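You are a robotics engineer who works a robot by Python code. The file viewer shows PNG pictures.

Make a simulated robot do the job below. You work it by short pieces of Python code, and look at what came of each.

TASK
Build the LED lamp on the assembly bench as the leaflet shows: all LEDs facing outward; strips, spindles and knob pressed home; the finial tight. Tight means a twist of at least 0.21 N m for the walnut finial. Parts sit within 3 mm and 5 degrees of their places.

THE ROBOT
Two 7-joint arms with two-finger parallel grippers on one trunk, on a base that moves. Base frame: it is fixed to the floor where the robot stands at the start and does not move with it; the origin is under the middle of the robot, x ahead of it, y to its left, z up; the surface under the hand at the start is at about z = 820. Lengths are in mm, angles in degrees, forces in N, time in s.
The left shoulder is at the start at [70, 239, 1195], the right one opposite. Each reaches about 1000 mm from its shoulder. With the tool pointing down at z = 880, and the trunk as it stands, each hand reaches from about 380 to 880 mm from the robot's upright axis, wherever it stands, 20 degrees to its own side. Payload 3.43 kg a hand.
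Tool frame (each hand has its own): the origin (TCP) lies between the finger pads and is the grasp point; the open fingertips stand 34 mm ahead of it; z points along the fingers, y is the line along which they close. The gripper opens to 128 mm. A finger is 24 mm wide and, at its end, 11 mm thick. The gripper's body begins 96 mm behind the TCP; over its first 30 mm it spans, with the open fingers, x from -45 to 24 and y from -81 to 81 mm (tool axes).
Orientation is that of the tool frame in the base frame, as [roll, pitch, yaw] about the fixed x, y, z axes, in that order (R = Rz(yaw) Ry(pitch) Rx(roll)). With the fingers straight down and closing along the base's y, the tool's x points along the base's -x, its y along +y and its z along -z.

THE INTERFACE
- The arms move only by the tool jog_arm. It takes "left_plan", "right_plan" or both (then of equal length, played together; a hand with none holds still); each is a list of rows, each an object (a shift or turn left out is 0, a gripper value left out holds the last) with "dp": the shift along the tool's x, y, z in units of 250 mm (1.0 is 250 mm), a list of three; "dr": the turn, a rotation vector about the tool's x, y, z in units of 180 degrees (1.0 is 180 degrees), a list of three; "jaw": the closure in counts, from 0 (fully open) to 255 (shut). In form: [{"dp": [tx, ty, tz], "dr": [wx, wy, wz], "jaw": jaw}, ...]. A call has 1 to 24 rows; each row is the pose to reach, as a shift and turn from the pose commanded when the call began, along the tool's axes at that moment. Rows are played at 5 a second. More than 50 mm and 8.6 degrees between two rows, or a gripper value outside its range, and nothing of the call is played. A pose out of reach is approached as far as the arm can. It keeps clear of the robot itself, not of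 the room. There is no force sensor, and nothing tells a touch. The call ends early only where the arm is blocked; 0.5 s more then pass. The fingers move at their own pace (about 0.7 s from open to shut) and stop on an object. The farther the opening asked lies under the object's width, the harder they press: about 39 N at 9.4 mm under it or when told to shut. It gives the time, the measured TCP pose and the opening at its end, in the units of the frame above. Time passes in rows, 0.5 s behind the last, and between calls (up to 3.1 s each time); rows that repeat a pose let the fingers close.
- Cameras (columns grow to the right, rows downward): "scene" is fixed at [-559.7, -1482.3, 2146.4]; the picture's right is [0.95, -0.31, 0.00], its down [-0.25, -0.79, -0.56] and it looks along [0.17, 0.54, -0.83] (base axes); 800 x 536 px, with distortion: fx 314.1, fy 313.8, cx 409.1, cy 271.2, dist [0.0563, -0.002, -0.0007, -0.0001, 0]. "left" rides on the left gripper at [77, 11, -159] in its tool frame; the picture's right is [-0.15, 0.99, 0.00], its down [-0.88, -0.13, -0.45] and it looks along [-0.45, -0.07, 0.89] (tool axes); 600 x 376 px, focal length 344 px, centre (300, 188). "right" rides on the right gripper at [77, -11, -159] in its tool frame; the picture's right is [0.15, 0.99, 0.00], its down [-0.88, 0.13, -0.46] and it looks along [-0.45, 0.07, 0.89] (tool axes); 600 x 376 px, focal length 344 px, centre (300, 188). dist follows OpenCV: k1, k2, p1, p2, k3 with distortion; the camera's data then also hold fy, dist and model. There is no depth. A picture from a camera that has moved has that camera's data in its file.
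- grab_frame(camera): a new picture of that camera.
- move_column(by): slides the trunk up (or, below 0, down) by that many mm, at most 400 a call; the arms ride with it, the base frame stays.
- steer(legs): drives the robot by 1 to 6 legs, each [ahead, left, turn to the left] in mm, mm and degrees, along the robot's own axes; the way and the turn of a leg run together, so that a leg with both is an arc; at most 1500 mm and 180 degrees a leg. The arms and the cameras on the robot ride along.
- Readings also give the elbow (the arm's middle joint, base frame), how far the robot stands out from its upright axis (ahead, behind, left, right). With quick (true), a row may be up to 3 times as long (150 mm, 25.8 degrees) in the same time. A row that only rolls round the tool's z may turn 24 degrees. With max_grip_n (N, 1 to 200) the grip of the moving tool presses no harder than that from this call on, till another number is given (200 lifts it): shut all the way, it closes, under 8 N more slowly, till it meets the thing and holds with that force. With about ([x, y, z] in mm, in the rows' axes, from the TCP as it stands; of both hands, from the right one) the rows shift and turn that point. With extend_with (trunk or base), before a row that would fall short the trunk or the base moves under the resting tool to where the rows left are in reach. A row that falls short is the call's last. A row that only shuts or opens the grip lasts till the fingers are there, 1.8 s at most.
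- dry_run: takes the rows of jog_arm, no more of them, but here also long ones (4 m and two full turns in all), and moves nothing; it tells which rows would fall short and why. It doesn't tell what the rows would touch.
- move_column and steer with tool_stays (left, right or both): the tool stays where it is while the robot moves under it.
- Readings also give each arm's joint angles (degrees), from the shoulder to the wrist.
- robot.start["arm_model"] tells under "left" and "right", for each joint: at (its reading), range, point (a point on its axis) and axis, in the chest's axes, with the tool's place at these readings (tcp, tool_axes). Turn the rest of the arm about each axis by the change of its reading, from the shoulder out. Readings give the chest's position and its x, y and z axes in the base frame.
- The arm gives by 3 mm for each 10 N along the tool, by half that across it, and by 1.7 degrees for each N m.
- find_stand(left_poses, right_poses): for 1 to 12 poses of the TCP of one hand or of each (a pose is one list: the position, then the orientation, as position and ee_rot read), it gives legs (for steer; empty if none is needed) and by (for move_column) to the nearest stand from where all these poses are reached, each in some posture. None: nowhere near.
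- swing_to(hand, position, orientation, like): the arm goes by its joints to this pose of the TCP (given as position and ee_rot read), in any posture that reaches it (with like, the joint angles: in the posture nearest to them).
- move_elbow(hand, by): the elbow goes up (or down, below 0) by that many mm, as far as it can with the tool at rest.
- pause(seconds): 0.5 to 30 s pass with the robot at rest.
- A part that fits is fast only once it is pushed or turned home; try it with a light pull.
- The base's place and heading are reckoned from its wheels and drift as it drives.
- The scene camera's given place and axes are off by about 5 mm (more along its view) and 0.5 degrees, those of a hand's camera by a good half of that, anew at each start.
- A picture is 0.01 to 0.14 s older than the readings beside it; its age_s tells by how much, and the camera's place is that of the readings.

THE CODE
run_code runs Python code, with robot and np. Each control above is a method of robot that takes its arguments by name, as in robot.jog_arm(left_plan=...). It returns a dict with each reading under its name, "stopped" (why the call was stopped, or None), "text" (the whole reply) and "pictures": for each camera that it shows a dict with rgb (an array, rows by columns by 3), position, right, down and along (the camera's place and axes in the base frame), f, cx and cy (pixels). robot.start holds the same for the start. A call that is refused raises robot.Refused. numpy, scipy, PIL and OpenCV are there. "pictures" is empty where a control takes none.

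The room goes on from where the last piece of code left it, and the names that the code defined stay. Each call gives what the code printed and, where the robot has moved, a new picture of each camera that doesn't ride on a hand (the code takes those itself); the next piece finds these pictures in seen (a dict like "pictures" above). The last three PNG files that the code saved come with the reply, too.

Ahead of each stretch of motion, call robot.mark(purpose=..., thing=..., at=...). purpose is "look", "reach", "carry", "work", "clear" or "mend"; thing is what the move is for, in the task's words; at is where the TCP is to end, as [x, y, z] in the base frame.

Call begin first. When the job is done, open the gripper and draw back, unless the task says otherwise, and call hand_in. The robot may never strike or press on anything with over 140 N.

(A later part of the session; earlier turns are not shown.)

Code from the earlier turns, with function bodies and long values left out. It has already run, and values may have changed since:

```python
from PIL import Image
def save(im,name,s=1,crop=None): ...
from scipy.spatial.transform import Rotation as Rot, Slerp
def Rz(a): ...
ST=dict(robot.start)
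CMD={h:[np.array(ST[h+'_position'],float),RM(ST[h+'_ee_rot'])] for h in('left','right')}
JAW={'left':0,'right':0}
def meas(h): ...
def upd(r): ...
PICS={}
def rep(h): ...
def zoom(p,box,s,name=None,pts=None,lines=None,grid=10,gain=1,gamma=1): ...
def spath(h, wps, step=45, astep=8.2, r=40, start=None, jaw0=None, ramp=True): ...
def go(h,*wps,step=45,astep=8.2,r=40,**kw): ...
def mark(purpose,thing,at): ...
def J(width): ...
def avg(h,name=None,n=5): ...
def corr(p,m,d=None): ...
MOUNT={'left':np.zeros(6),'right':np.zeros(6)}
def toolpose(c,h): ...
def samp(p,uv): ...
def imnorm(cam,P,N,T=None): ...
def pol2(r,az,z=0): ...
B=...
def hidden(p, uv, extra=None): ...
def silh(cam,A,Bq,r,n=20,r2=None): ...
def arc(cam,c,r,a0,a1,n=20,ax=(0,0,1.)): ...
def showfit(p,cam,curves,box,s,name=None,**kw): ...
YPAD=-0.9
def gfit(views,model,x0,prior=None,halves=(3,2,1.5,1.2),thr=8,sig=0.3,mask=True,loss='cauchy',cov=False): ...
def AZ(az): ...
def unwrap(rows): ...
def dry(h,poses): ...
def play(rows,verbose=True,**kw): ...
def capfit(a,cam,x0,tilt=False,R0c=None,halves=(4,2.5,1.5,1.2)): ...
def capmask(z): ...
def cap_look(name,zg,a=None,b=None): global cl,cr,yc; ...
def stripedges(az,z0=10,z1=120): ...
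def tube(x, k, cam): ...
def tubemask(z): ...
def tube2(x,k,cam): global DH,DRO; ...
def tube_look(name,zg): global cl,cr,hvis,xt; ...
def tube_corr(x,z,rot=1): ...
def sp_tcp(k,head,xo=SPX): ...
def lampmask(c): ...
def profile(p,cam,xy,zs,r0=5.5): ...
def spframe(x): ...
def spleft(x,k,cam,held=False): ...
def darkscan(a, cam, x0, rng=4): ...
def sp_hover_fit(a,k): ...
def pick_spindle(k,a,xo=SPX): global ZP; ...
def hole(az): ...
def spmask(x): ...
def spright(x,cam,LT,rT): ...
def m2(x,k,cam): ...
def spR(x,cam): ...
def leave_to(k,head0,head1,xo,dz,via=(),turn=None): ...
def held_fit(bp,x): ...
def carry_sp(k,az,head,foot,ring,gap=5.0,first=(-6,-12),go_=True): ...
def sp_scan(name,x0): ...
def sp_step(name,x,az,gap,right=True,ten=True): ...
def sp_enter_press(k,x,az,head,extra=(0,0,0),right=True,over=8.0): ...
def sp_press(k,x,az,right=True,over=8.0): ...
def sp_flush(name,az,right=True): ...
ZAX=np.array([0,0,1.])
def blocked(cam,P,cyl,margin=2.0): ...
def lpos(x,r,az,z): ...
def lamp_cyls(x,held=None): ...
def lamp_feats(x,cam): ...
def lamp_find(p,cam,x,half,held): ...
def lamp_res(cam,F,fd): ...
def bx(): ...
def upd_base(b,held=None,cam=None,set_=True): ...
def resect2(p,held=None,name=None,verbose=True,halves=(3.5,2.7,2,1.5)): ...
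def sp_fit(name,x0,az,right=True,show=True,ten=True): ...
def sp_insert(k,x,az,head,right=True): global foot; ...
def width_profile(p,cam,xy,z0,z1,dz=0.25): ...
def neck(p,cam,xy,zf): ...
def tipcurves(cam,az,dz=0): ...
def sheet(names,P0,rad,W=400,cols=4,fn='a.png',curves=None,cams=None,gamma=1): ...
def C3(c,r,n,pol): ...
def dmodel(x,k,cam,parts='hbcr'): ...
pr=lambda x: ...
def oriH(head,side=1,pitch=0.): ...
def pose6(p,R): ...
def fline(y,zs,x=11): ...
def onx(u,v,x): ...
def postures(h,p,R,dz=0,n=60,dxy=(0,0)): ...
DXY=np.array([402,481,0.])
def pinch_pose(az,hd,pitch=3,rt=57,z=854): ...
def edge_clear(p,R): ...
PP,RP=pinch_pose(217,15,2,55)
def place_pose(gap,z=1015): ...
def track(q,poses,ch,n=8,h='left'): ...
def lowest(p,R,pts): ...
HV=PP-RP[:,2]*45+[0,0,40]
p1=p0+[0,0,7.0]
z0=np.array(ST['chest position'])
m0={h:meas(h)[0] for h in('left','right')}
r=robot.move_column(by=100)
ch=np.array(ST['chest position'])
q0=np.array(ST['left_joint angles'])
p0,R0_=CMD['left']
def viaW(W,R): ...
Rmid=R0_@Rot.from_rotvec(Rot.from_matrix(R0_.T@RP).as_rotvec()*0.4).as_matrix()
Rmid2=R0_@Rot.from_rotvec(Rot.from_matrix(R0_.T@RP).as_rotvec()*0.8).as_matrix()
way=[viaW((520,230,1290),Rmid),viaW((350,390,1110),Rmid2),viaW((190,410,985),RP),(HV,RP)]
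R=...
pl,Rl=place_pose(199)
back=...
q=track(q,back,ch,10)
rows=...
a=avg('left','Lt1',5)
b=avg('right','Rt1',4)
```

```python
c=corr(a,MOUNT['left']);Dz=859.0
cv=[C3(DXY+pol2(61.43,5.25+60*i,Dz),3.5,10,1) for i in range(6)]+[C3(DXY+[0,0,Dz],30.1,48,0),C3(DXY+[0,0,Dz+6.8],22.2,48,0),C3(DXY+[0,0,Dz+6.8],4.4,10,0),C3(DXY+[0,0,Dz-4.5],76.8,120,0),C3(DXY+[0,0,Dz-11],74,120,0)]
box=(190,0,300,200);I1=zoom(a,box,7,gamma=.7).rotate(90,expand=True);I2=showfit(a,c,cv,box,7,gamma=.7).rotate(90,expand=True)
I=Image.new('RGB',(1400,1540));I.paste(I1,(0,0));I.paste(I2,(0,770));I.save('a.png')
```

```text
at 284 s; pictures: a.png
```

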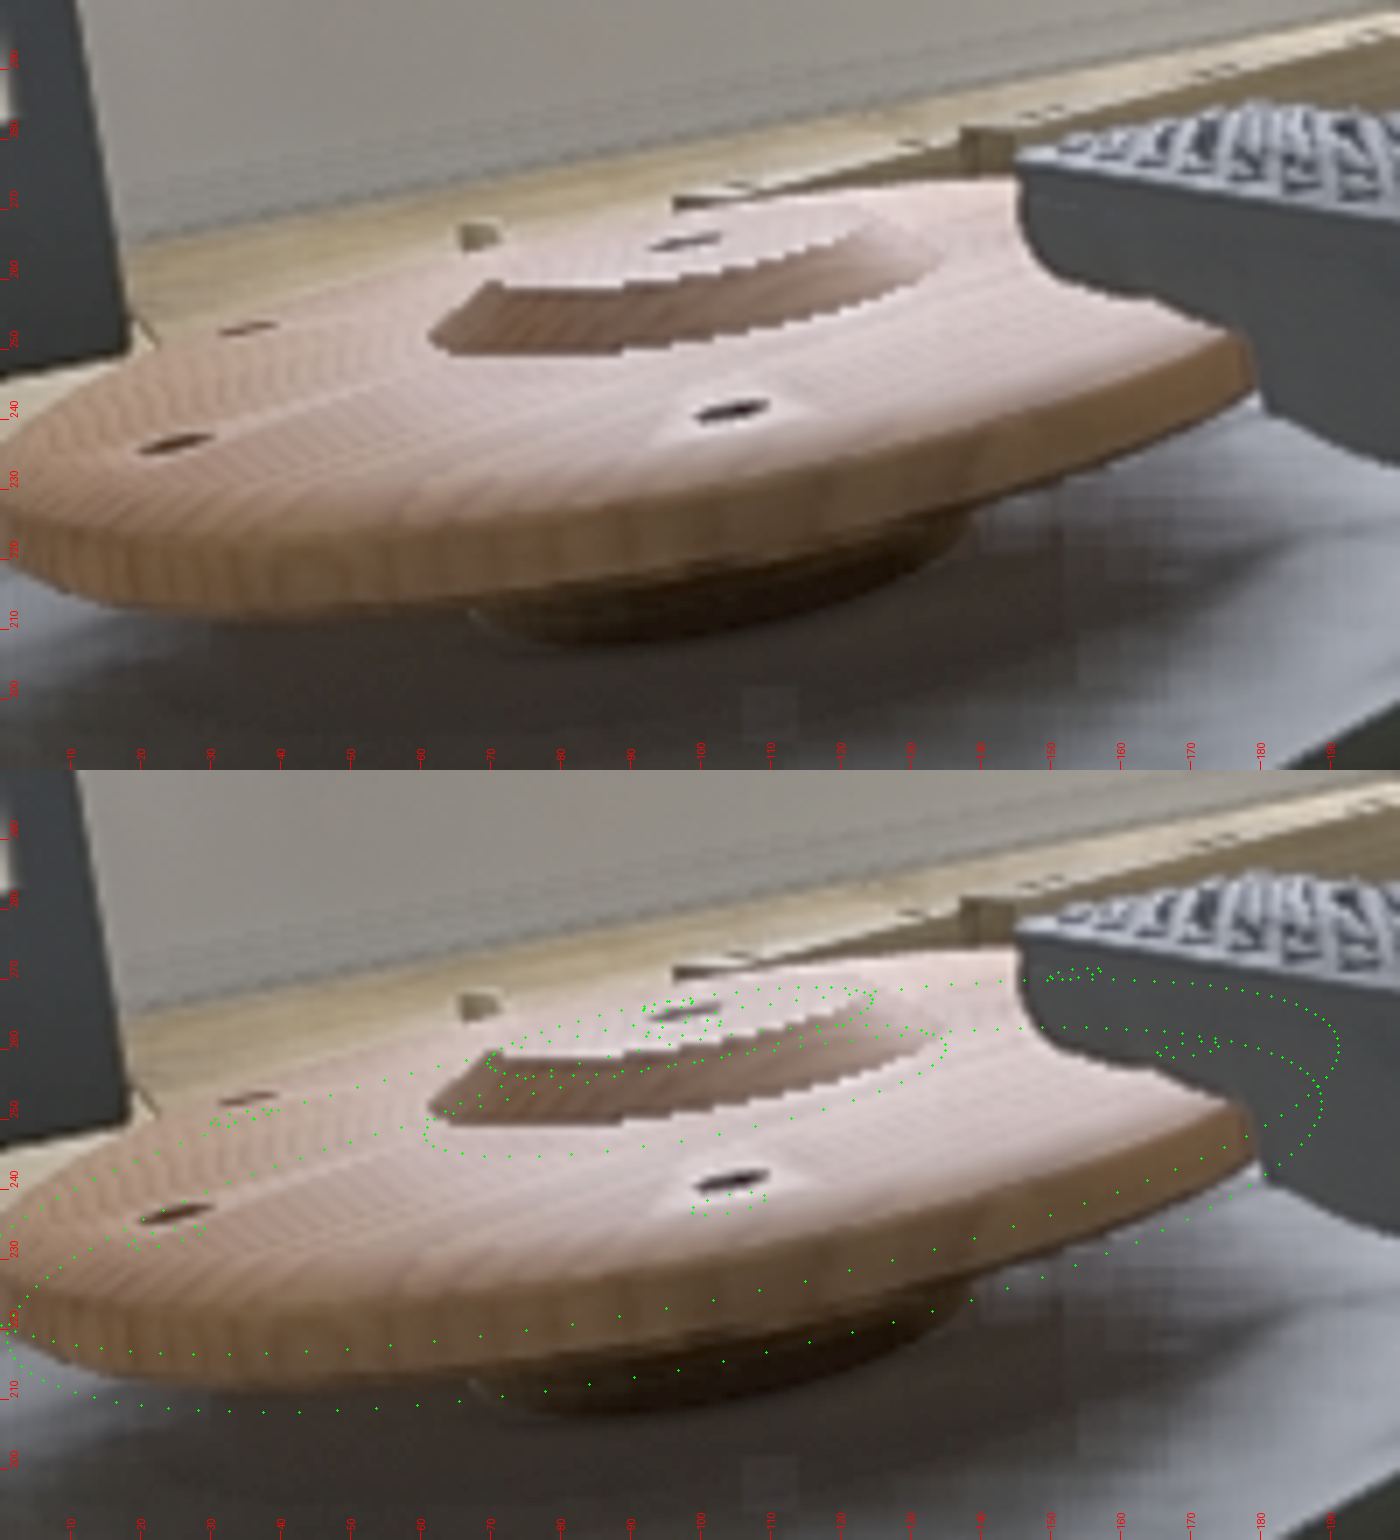

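```python
def dframe(x): return np.array(x[:3],float),Rot.from_rotvec(np.radians([x[4],x[5],0])).as_matrix()@Rz(x[3])
def dcirc(o,Q,c,r,n,pol,a0=0,a1=360):
    t=np.radians(np.linspace(a0,a1,n,endpoint=(a1-a0)<360));N=np.c_[np.cos(t),np.sin(t),0*t]@Q.T;return (o+Q@np.array(c,float)+r*N,N,np.cross(Q[:,2],N),pol)
def dview(o,Q,cam):
    v=Q.T@(cam['position']-o);return np.degrees(np.arctan2(v[1],v[0]))
def m_(x,k,cam):
    o,Q=dframe(np.r_[x[:4],0,0]);az=dview(o,Q,cam)
    return [dcirc(o,Q,pol2(61.43,60*i,0),3.5,14,1) for i in (1,2,3)]+[dcirc(o,Q,[0,0,0],30.1,30,1,az-75,az+60),dcirc(o,Q,[0,0,x[4]],22.2,24,-1,az-75,az+50),dcirc(o,Q,[0,0,x[4]],4.4,12,1),
            dcirc(o,Q,[0,0,-x[5]],76.0,50,-1,az-60,az+45)+((1,0,-0.6),),dcirc(o,Q,[0,0,-x[6]],76.8,24,1,az-5,az+35)[:3]+(-1,)]
x,info=gfit([(a,c)],m_,[402,481,861,5.25,6,11,2],prior=lambda x:[(x[3]-5.25)*3],halves=(2.5,2,1.5,1.2),thr=5,cov=True);print(x.round(2),info)
showfit(a,c,m_(x,0,c),box,7,gamma=.7).rotate(90,expand=True).save('a.png')
pT,RT_=toolpose(c,'left');print('tool',pT,'cmd',CMD['left'][0]);XT1=x
# mat and bench height from the mat's corner and the bench edge
zoom(a,(100,60,160,110),14,'b.png',gamma=.6)
```

```text
[403.8 480.4 860.9   5.4   6.5   9.7   2.8] [[(14, -0.12), (14, -0.02), (14, 0.08), (30, 0.78), (24, -0.0), (12, -0.13), (33, 0.02), (20, -0.03)], [0.86, 0.18, 0.19, 0.15, 0.1, 0.12, 0.11]]
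tool [282.5 427.9 897.9] cmd [281.8 427.5 896.4]
at 284 s; pictures: a.png, b.png
```

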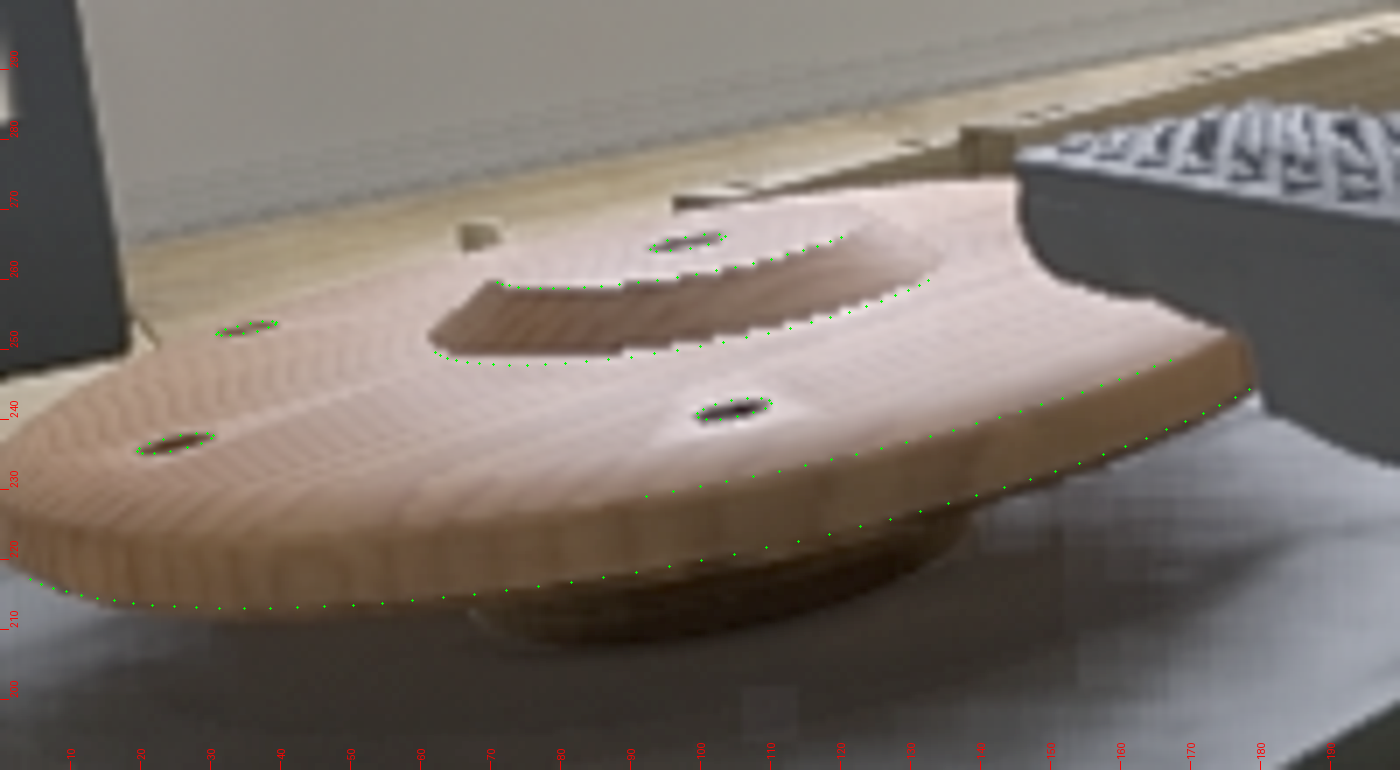

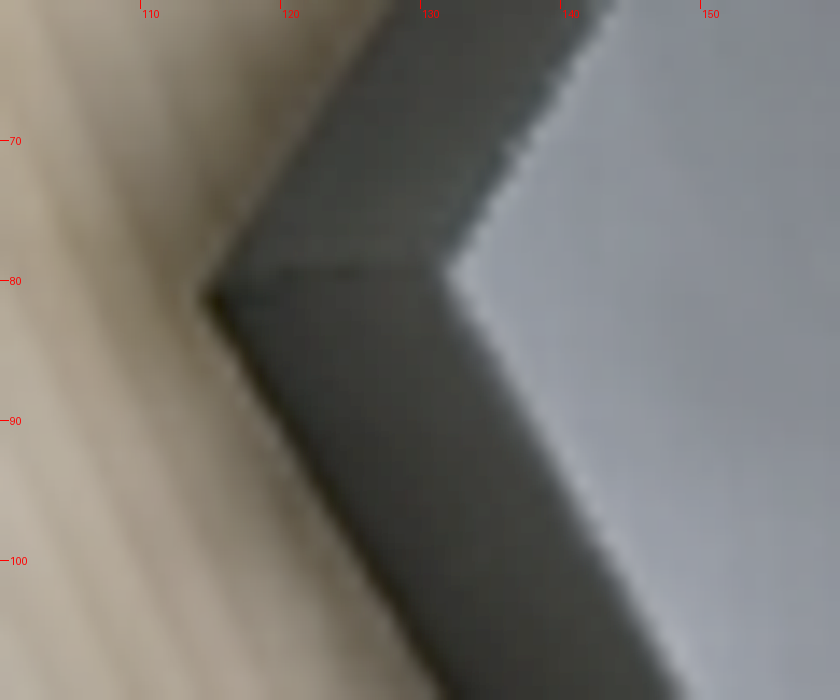

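```python
tip=np.r_[XT1[:2],0]+pol2(55,217,XT1[2]-5.2+0.9+0.7-0.35);PT_=tip-RP[:,2]*34
PC=CMD['left'][0]+(PT_-pT);print(PC)
pre=PC-RP[:,2]*34*[1,1,0]
go('left',(pre,RP,J(17.5),16))
a=avg('left','Lt2',5);c=corr(a,MOUNT['left']);pT,RT_=toolpose(c,'left');print('tool',pT,pT-CMD['left'][0])
o,Q=dframe(np.r_[XT1[:4],0,0]);az=dview(o,Q,c)
cv=[dcirc(o,Q,[0,0,6.5],22.2,24,-1,az-90,az+90),dcirc(o,Q,[0,0,-9.7],76,60,-1,az-80,az+80),dcirc(o,Q,[0,0,-2.8],76.8,60,-1,az-80,az+80)]
box=(235,0,345,200);showfit(a,c,cv,box,7,gamma=.7).rotate(90,expand=True).save('a.png');save(a,'b.png',2)
```

```text
[326.3 438.  856.7]
left t 285.6 pos [294.1 428.3 858.6] err [ 0.6 -0.9  1.9] rot err [0.05, -0.19, 0.0] grip 17.2 q [4.2, 65.6, -96.3, 118.6, -79.0, -103.8, 38.9]
tool [294.1 428.7 858. ] [ 0.6 -0.5  1.3]
at 286 s; pictures: scene, a.png, b.png
```

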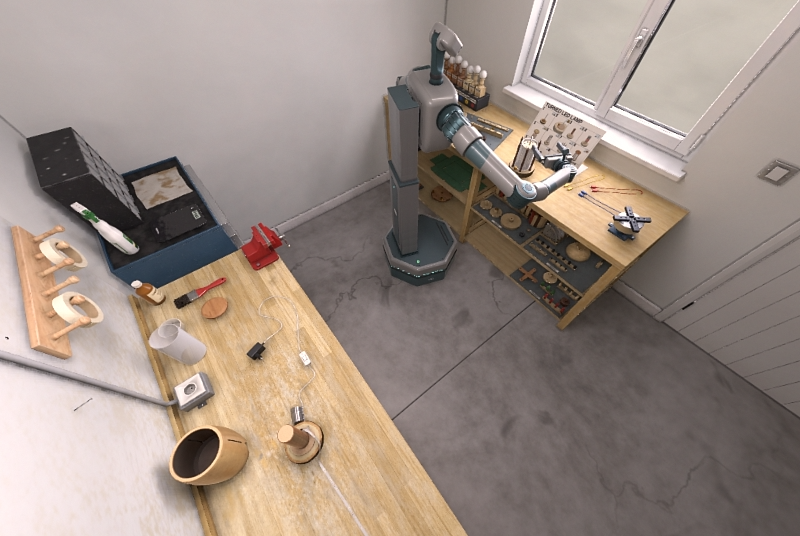

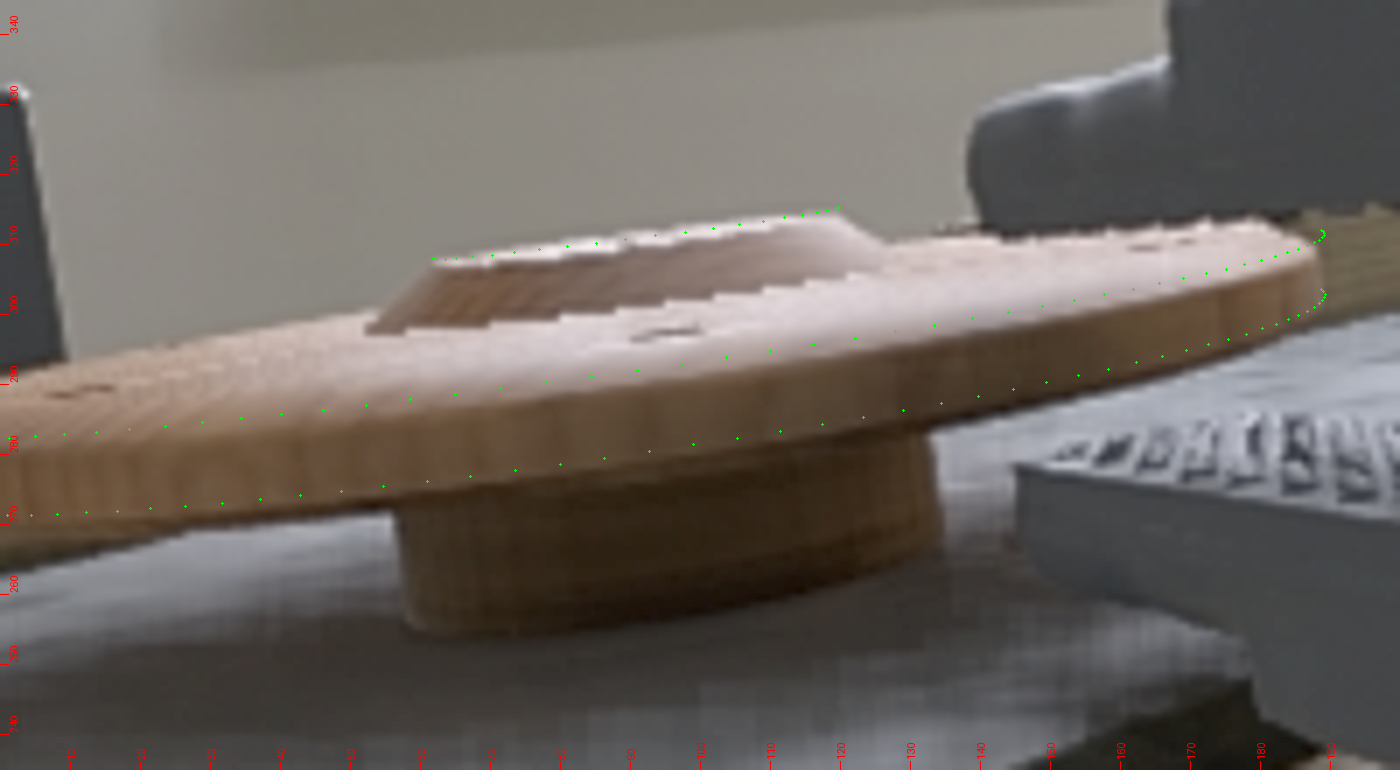

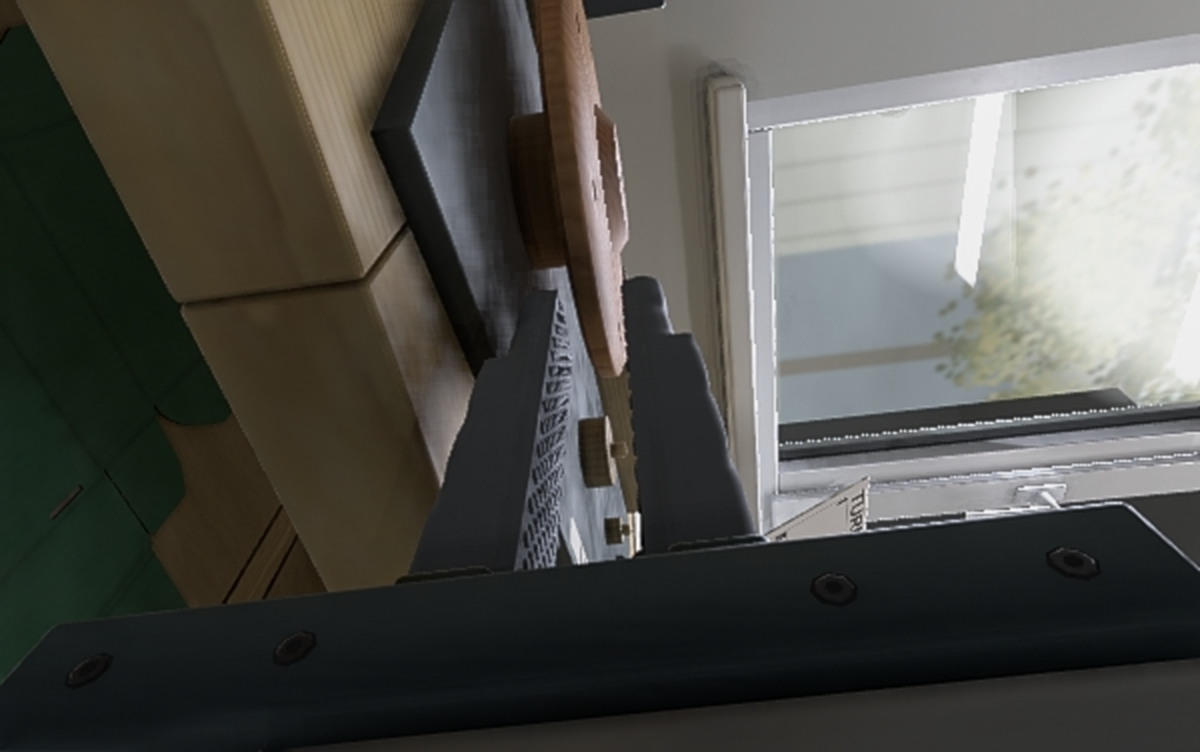

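```python
def dleft(x,cam,held=False):
    o,Q=dframe(x);az=dview(o,Q,cam);a1=28 if held else 70
    m=[dcirc(o,Q,[0,0,-9.7],76.0,40,0,az-45,az+a1),dcirc(o,Q,[0,0,-2.8],76.8,30,-1,az-45,az+a1),dcirc(o,Q,[0,0,6.5],22.2,20,-1,az-70,az+60),dcirc(o,Q,[0,0,0.7],30.1,20,1,az-70,az+50)]
    m+=[(*s_,0) for s_ in silh(cam,o+Q[:,2]*1.8,o+Q[:,2]*5.8,28.6,5,23.2)]
    if not held: m+=[(*silh(cam,o-Q[:,2]*9,o-Q[:,2]*3.5,76.8,5)[1],0)]
    m+=[dcirc(o,Q,pol2(61.43,60*i,0),3.5,8,1) for i in (2,3)]
    return m
x,info=gfit([(a,c)],lambda x,k,cam:dleft(x,cam),[403.8,480.4,859.7,5.35,0,0],prior=lambda x:[(x[3]-5.3)*5,x[4]*3,x[5]*3,(x[0]-403.5)/1.5,(x[1]-480.5)/1.5],halves=(2,1.5,1.2),thr=4,cov=True,mask=False);print(x.round(2),info)
XT2=x;o,Q=dframe(x)
xp,info=gfit([(a,c)],lambda y,k,cam:[(*arc(cam,np.r_[o[:2],y[0]],y[1],-70,70,20),1)]+[(*s_,1) for s_ in silh(cam,np.r_[o[:2],832],np.r_[o[:2],842],y[1],6)],[828,28.5],halves=(3,2,1.5),thr=3,mask=False);print('pedestal foot z, r',xp,info)
print('pad centre at the tips',(pT+RT_@[0,YPAD,34]).round(2),'disc top/under',o[2].round(2),(o[2]-10.3).round(2),'disc in tool',(RT_.T@(o-pT)).round(1))
showfit(a,c,dleft(x,c),box,7,gamma=.7).rotate(90,expand=True).save('a.png')
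```

```text
[405.8 480.8 859.8   4.8   0.3  -0. ] [[(22, 0.1), (28, -0.09), (20, 0.1), (20, -0.01), (4, 0.12), (5, -0.17), (5, 0.28), (8, -0.35), (8, -0.22)], [0.55, 0.1, 0.08, 0.2, 0.07, 0.09]]
code36:6: RuntimeWarning: invalid value encountered in sqrt
  N=ca*v+sg*np.sqrt(1-ca*ca)*s;o.append((A+t*(Bq-A)+(r+t*(r2-r))*N,np.tile(N,(n,1)),np.tile(ax,(n,1))))
pedestal foot z, r [827.9  30.2] [[(16, -0.03), (5, -0.22), (5, 0.74)]]
pad centre at the tips [326.9 437.5 856. ] disc top/under 859.77 849.47 disc in tool [ 21.4   5.6 121.2]
at 286 s; pictures: a.png
```

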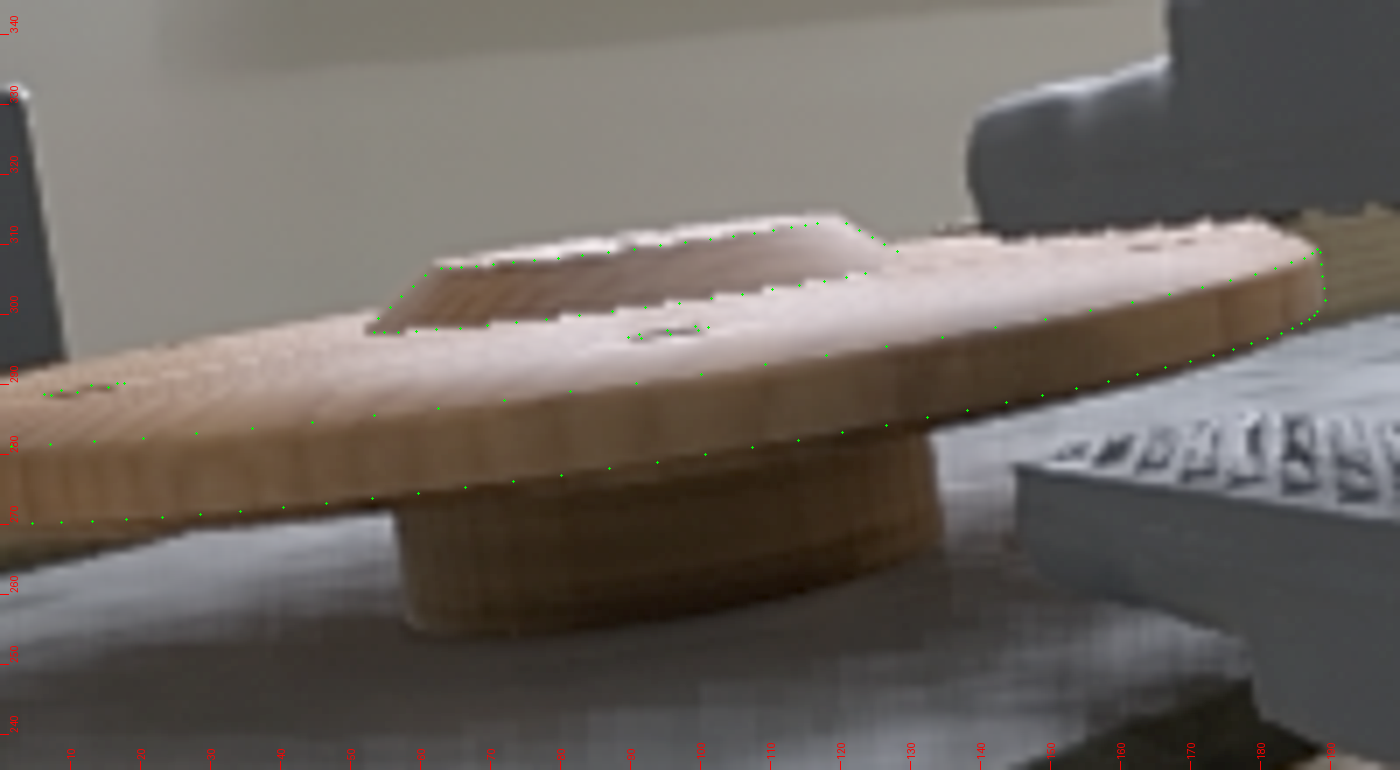

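```python
p0,R=CMD['left'];f=RP[:,2]*[1,1,0];pt=p0+f*34.5+[0,0,-1.0]
rows=[(p0+f*5+[0,0,-.9],R,JAW['left']),(p0+f*17+[0,0,-1],R,JAW['left']),(p0+f*29+[0,0,-1],R,JAW['left']),(pt,R,JAW['left']),(pt,R,JAW['left']),(pt,R,255)]
play({'left':rows})
a=avg('left','Lt3',5);c=corr(a,MOUNT['left']);pT,RT_=toolpose(c,'left')
x,info=gfit([(a,c)],lambda x,k,cam:dleft(x,cam,True),XT2,prior=lambda x:[(x[3]-5.3)*5,x[4]*1,x[5]*1,(x[0]-404.5)/1.5,(x[1]-480.5)/1.5],halves=(3,2,1.5,1.2),thr=4,cov=True,mask=True);print(x.round(2),info)
o,Q=dframe(x);print('disc in tool',(RT_.T@(o-pT)).round(1),(RT_.T@Q[:,2]).round(3));XT3=x
box=(235,0,345,220);showfit(a,c,dleft(x,c,True),box,7,gamma=.7).rotate(90,expand=True).save('a.png')
```

```text
left t 287.4 pos [327.1 438.4 856.4] err [0.3 0.3 0.7] rot err [0.23, -0.46, 0.1] grip 11.0 q [6.7, 66.4, -94.0, 117.6, -76.0, -100.1, 39.9]
[399.1 477.8 861.4   5.3   0.4  -2.2] [[(5, -0.06), (0, None), (6, 0.44), (4, -0.1), (1, 0.01), (0, None), (2, -0.0), (3, -0.05)], [1.67, 0.33, 0.21, 0.2, 0.14, 0.3]]
disc in tool [18.5  5.  79.2] [ 0.   1.  -0.1]
at 287 s; pictures: scene, a.png
```

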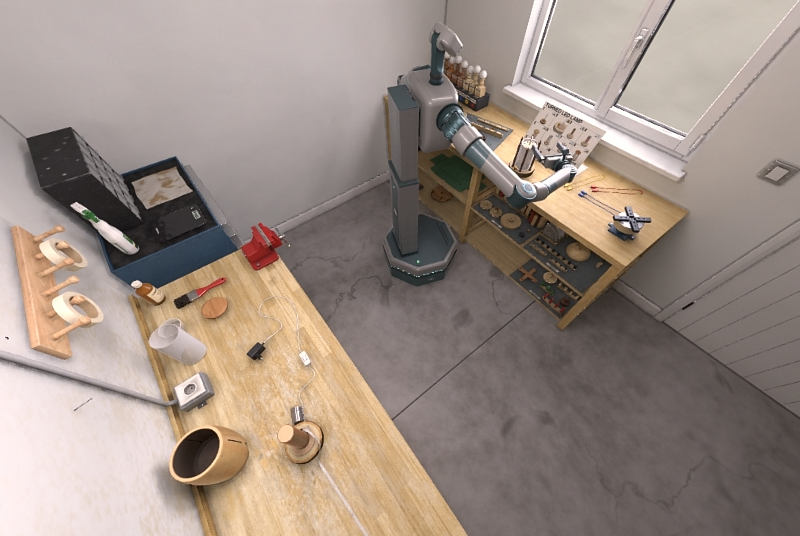

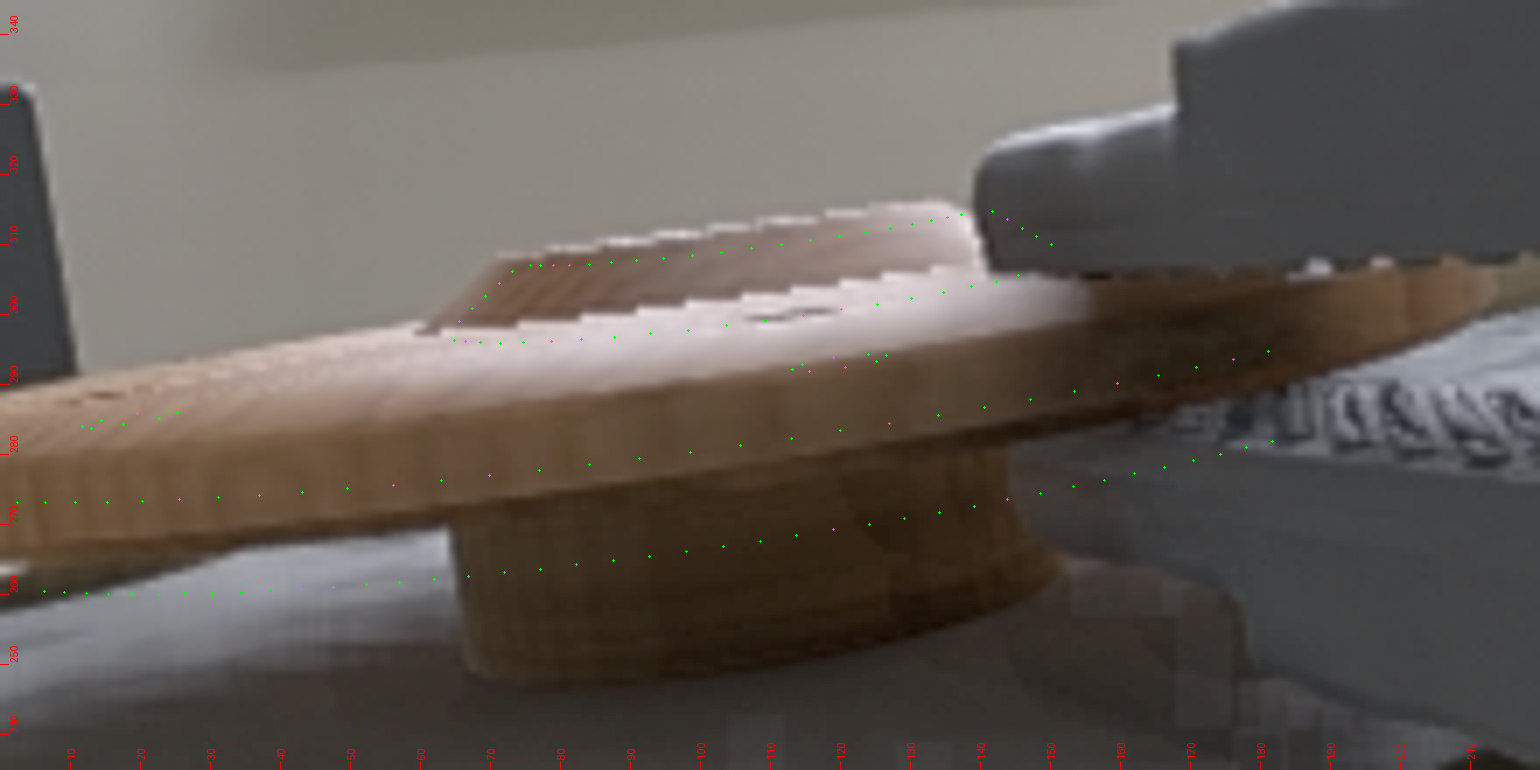

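```python
p0,R=CMD['left'];pl,Rl=place_pose(199);mark('carry','top disc',pl)
go('left',(p0+[0,0,14],R,255,7),(p0+[0,0,62],R,255,24),r=5)
a=avg('left','Lt4',5);c=corr(a,MOUNT['left']);pT,RT_=toolpose(c,'left')
def x_from_tool(pT,RT_,ot,Qt):
    o=pT+RT_@ot;Q=RT_@Qt;n=Q[:,2];tv=np.cross(ZAX,n);Tq=Rot.from_rotvec(tv).as_matrix();e=Tq.T@Q[:,0];return np.r_[o,np.degrees(np.arctan2(e[1],e[0])),np.degrees(tv[:2])]
def dscan(a,c,x0,model,dzs,tilts):
    best=None
    for dz in dzs:
        for tx in tilts:
            for ty in tilts:
                x=np.array(x0,float)+[0,0,dz,0,tx,ty];s_=0
                for P,N,T,pol,*w in model(x):
                    uv,nr=imnorm(c,P,N,T);ok=(uv[:,1]>3)&~hidden(a,uv);g=(samp(a,uv+nr)-samp(a,uv-nr)).mean(1);g=np.abs(g) if pol==0 else g*pol;s_+=np.clip(g[ok],-15,25).sum()
                if best is None or s_>best[0]: best=(s_,x)
    return best[1]
x0=x_from_tool(pT,RT_,np.array([21,4.6,86.]),Rot.from_rotvec([0,0,0]).as_matrix()@oriH(15,1,0).T@Rz(5.3))
x0=dscan(a,c,x0,lambda x:dleft(x,c,True),np.arange(-6,4,.7),np.arange(-3,3.1,.75));print(x0)
x,info=gfit([(a,c)],lambda x,k,cam:dleft(x,cam,True),x0,prior=lambda x:[(x[3]-5.3)*3,(x[0]-x0[0])/1.5,(x[1]-x0[1])/1.5],halves=(2.5,2,1.5,1.2),thr=4,cov=True,mask=True);print(x.round(2),info)
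o,Q=dframe(x);print('disc in tool',(RT_.T@(o-pT)).round(1),(RT_.T@Q[:,2]).round(3).tolist());XT4=x
box=(235,0,345,220);showfit(a,c,dleft(x,c,True),box,7,gamma=.7).rotate(90,expand=True).save('a.png');save(avg('right','Rt4',4),'b.png',2)
```

```text
left t 289.1 pos [326.1 438.3 917.4] err [-0.7  0.2 -0.3] rot err [-0.15, 0.17, -0.1] grip 11.0 q [6.5, 72.6, -92.9, 128.7, -76.2, -99.8, 35.0]
[404.6 482.1 921.    5.3  -0.7   1.4]
[377.1 478.3 922.5   2.3  -0.3   2.9] [[(24, -0.04), (19, 0.16), (14, 0.07), (16, 0.07), (1, 0.05), (0, None), (1, 1.33), (6, -0.17)], [1.23, 0.26, 0.08, 0.52, 0.1, 0.12]]
disc in tool [24.5  5.4 58.4] [-0.009, 1.0, 0.01]
at 289 s; pictures: scene, a.png, b.png
```

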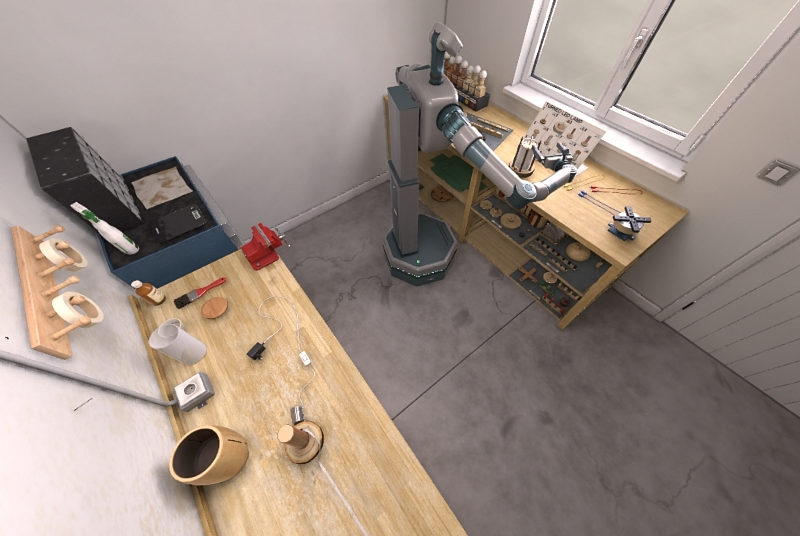

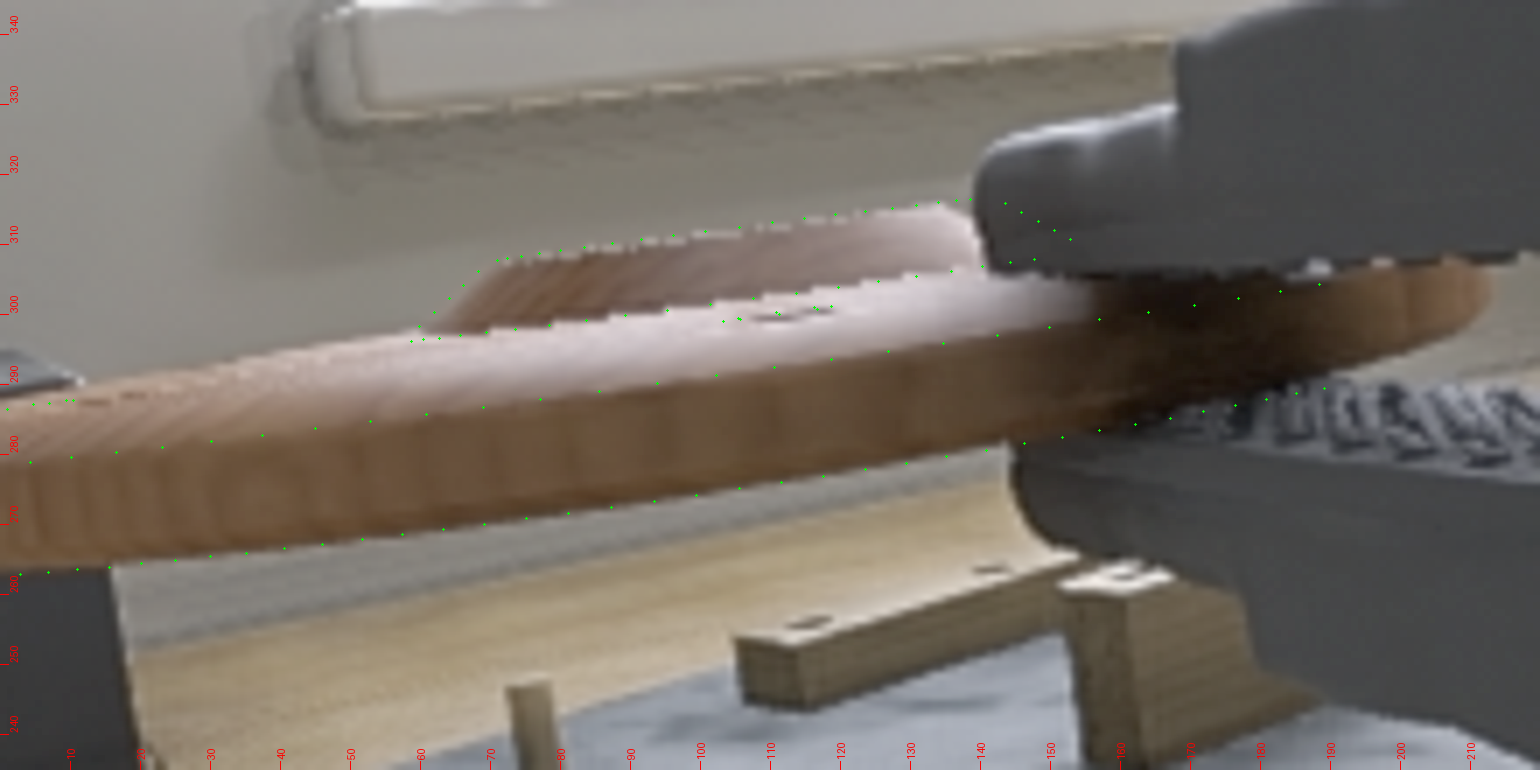

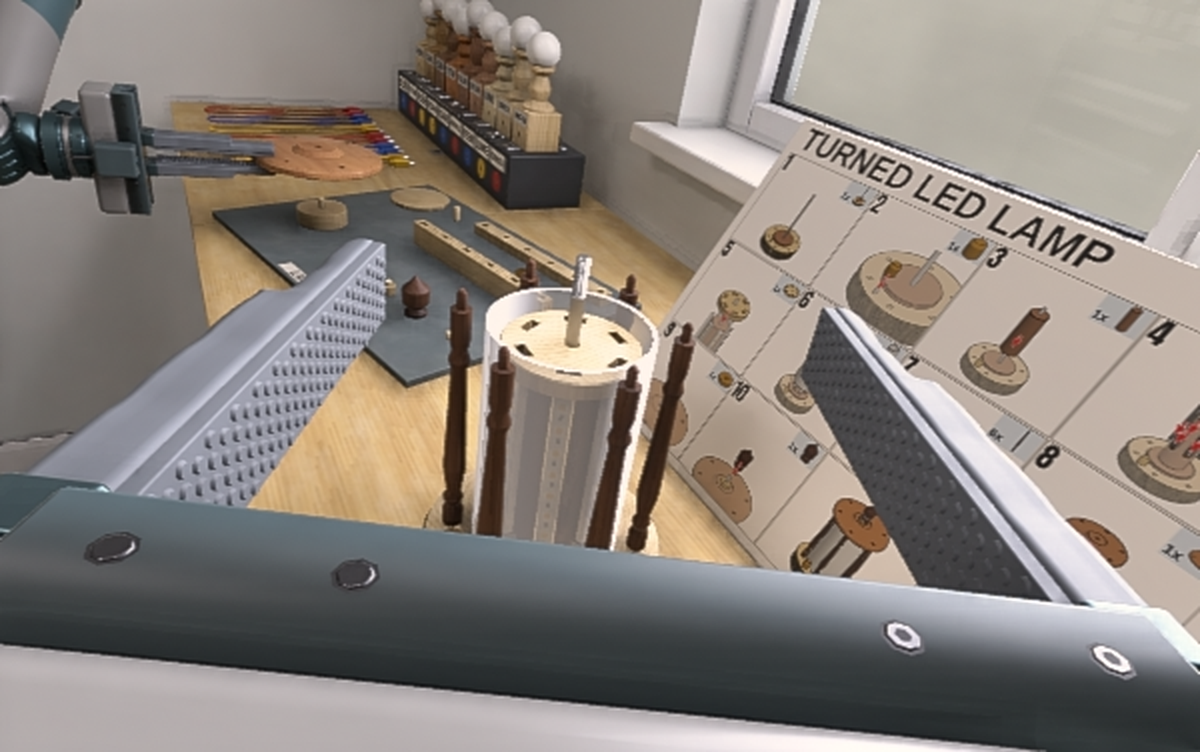

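```python
DS=dict(zu=11.3,ze=2.8,zb=0.7,zt=6.5,rb=30.1,rt=22.2,R=76.8)
def dleft(x,cam,held=False,S=None,lower=True):
    S=S or DS;o,Q=dframe(x);az=dview(o,Q,cam);a1=8 if held else 60;n=Q[:,2]
    m=[dcirc(o,Q,[0,0,-S['ze']],S['R'],30,-1,az-38,az+a1),dcirc(o,Q,[0,0,S['zb']],S['rb'],20,1,az-70,az+45)]
    m+=[dcirc(o,Q,[0,0,S['zt']],S['rt'],20,-1,az-70,az+50)] if not held else []
    sl=(S['rb']-S['rt'])/(S['zt']-S['zb'])
    m+=[(*s_,0) for s_ in silh(cam,o+n*(S['zb']+1),o+n*(S['zt']-1),S['rb']-sl,5,S['rt']+sl)[:1 if held else 2]]
    m+=[(*silh(cam,o-n*8,o-n*4,S['R'],5)[1],0)]
    m+=[dcirc(o,Q,pol2(61.43,60*i,0),3.5,8,1) for i in (2,3)]
    if lower: m+=[dcirc(o,Q,[0,0,-S['zu']],S['R']-1,30,1,az-38,az+a1)]
    return m
names=['Lt1','Lt2','Lt4'];cams=[corr(PICS[n],MOUNT['left']) for n in names]
def mj(x,k,cam):
    S=dict(DS,zu=x[18],ze=x[19],zb=x[20],zt=x[21]);m=dleft(x[6*k:6*k+6],cam,k==2,S,lower=k==2)
    if k==0: m=m[:4]+m[6:8]+[dcirc(*dframe(x[:6]),pol2(61.43,60,0),3.5,8,1),dcirc(*dframe(x[:6]),[0,0,S['zt']],4.4,8,1)]
    return m
x4=x_from_tool(pT,RT_,np.array([21,5.2,86.]),oriH(15,1,0).T@Rz(5.3))
x0=np.r_[XT1[:4],0,0,XT2,x4,11.5,2.8,.7,6.5]
pr=lambda x:np.r_[(x[3]-5.3)*10,(x[9]-5.3)*10,(x[15]-5.3)*3,x[4:6]*5,x[10:12]*5,(x[12:14]-x4[:2])/2]
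xj,info=gfit([(PICS[n],c_) for n,c_ in zip(names,cams)],mj,x0,prior=pr,halves=(2.5,2,1.5,1.2),thr=4,cov=True,mask=False,loss='soft_l1');print(xj.round(2).tolist());[print(i) for i in info]
o,Q=dframe(xj[12:18]);print('disc in tool',(RT_.T@(o-pT)).round(1),(RT_.T@Q[:,2]).round(3).tolist())
showfit(a,c,mj(xj,2,c),box,7,gamma=.7).rotate(90,expand=True).save('a.png')
```

```text
[406.11, 480.73, 860.19, 5.34, 0.21, 0.04, 406.16, 480.74, 859.66, 4.96, 0.24, -0.11, 408.87, 481.08, 920.84, 5.82, -0.59, 1.86, 11.27, 2.7, 0.83, 6.73]
[(24, 0.05), (20, -0.04), (20, 0.03), (3, -0.25), (8, -0.1), (8, -0.07), (8, -0.17), (8, -0.0)]
[(28, -0.03), (20, 0.01), (20, 0.01), (4, 0.22), (5, -0.14), (5, 0.08), (8, -0.45), (8, -0.41)]
[(29, -0.03), (20, -0.01), (4, -0.05), (2, 0.06), (5, -0.19), (8, -0.33), (30, -0.02)]
[1.05, 0.17, 0.23, 0.1, 0.08, 0.09, 0.52, 0.09, 0.11, 0.27, 0.06, 0.11, 0.56, 0.12, 0.13, 0.31, 0.08, 0.12, 0.09, 0.08, 0.07, 0.08]
disc in tool [18.9  4.9 89.8] [0.0, 1.0, -0.006]
at 289 s; pictures: a.png
```

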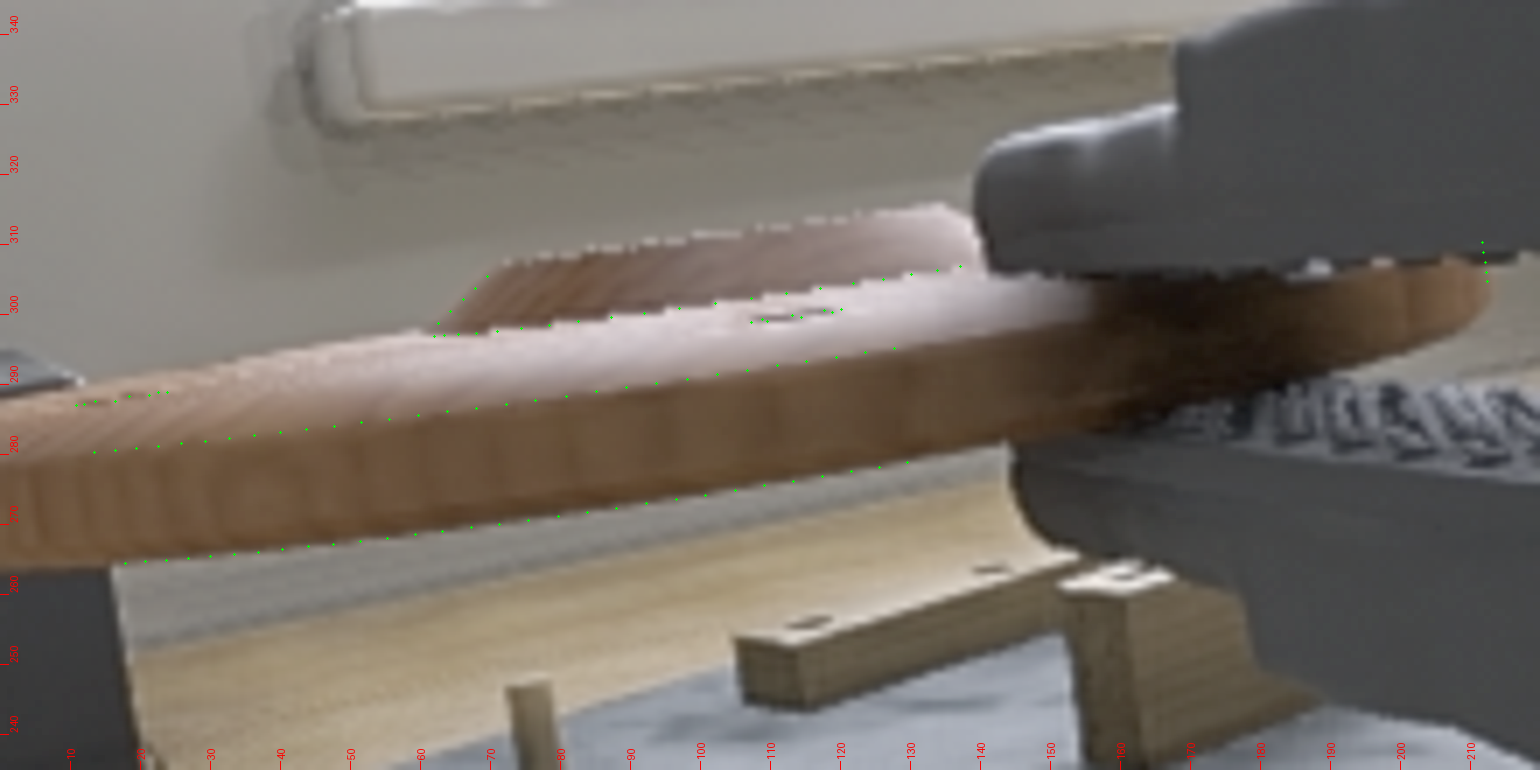

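```python
DS.update(zu=11.3,ze=2.7,zb=.83,zt=6.7)
OT=np.array([20.5,4.9,87.]);hd=15+(AZ(49)-60-5.4);Rl=oriH(hd,1,0.2)
hov=np.array([B['x']-.6,B['y'],1050+10+11.3])-Rl@OT-[0.5,-0.5,1.5];print(hd,hov)
p0,R=CMD['left']
wps=[(p0+[130,-20,45],R,255,35),((540,215,1020),Rl,255,40),((550,70,1074),Rl,255,40),(hov+[0,30,5],Rl,255,30),(hov,Rl,255,15)]
rows=spath('left',wps,r=60);print([((p+R_@OT).round(0).astype(int).tolist()) for p,R_,_ in rows])
t=dry('left',[(w[0],w[1]) for w in wps]);print(t);assert 'every row' in t
play({'left':rows});print(ST['left_elbow'])
a=avg('left','Lt5',5);b=avg('right','Rt5',6);save(a,'a.png',2);save(b,'b.png',2)
```

```text
-1.5317104438203657 [ 550.5 -115.4 1065.2]
[[423, 478, 926], [455, 473, 937], [487, 468, 948], [517, 456, 959], [544, 431, 971], [563, 394, 982], [579, 355, 993], [595, 316, 1003], [610, 277, 1013], [622, 237, 1025], [629, 200, 1037], [632, 164, 1050], [635, 127, 1064], [637, 89, 1073], [637, 60, 1076], [638, 31, 1077], [638, 2, 1076], [638, -27, 1076], [638, -57, 1075], [638, -76, 1073], [638, -91, 1071], [638, -97, 1070]]
every row is in reach
left t 294.3 pos [ 549.7 -118.  1063. ] err [-0.8 -2.6 -2.2] rot err [0.1, 0.1, -0.27] grip 11.0 q [40.9, 1.0, -85.3, 113.0, -49.3, -99.3, -19.6]
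[353.3, 213.5, 977.7]
at 294 s; pictures: scene, a.png, b.png
```

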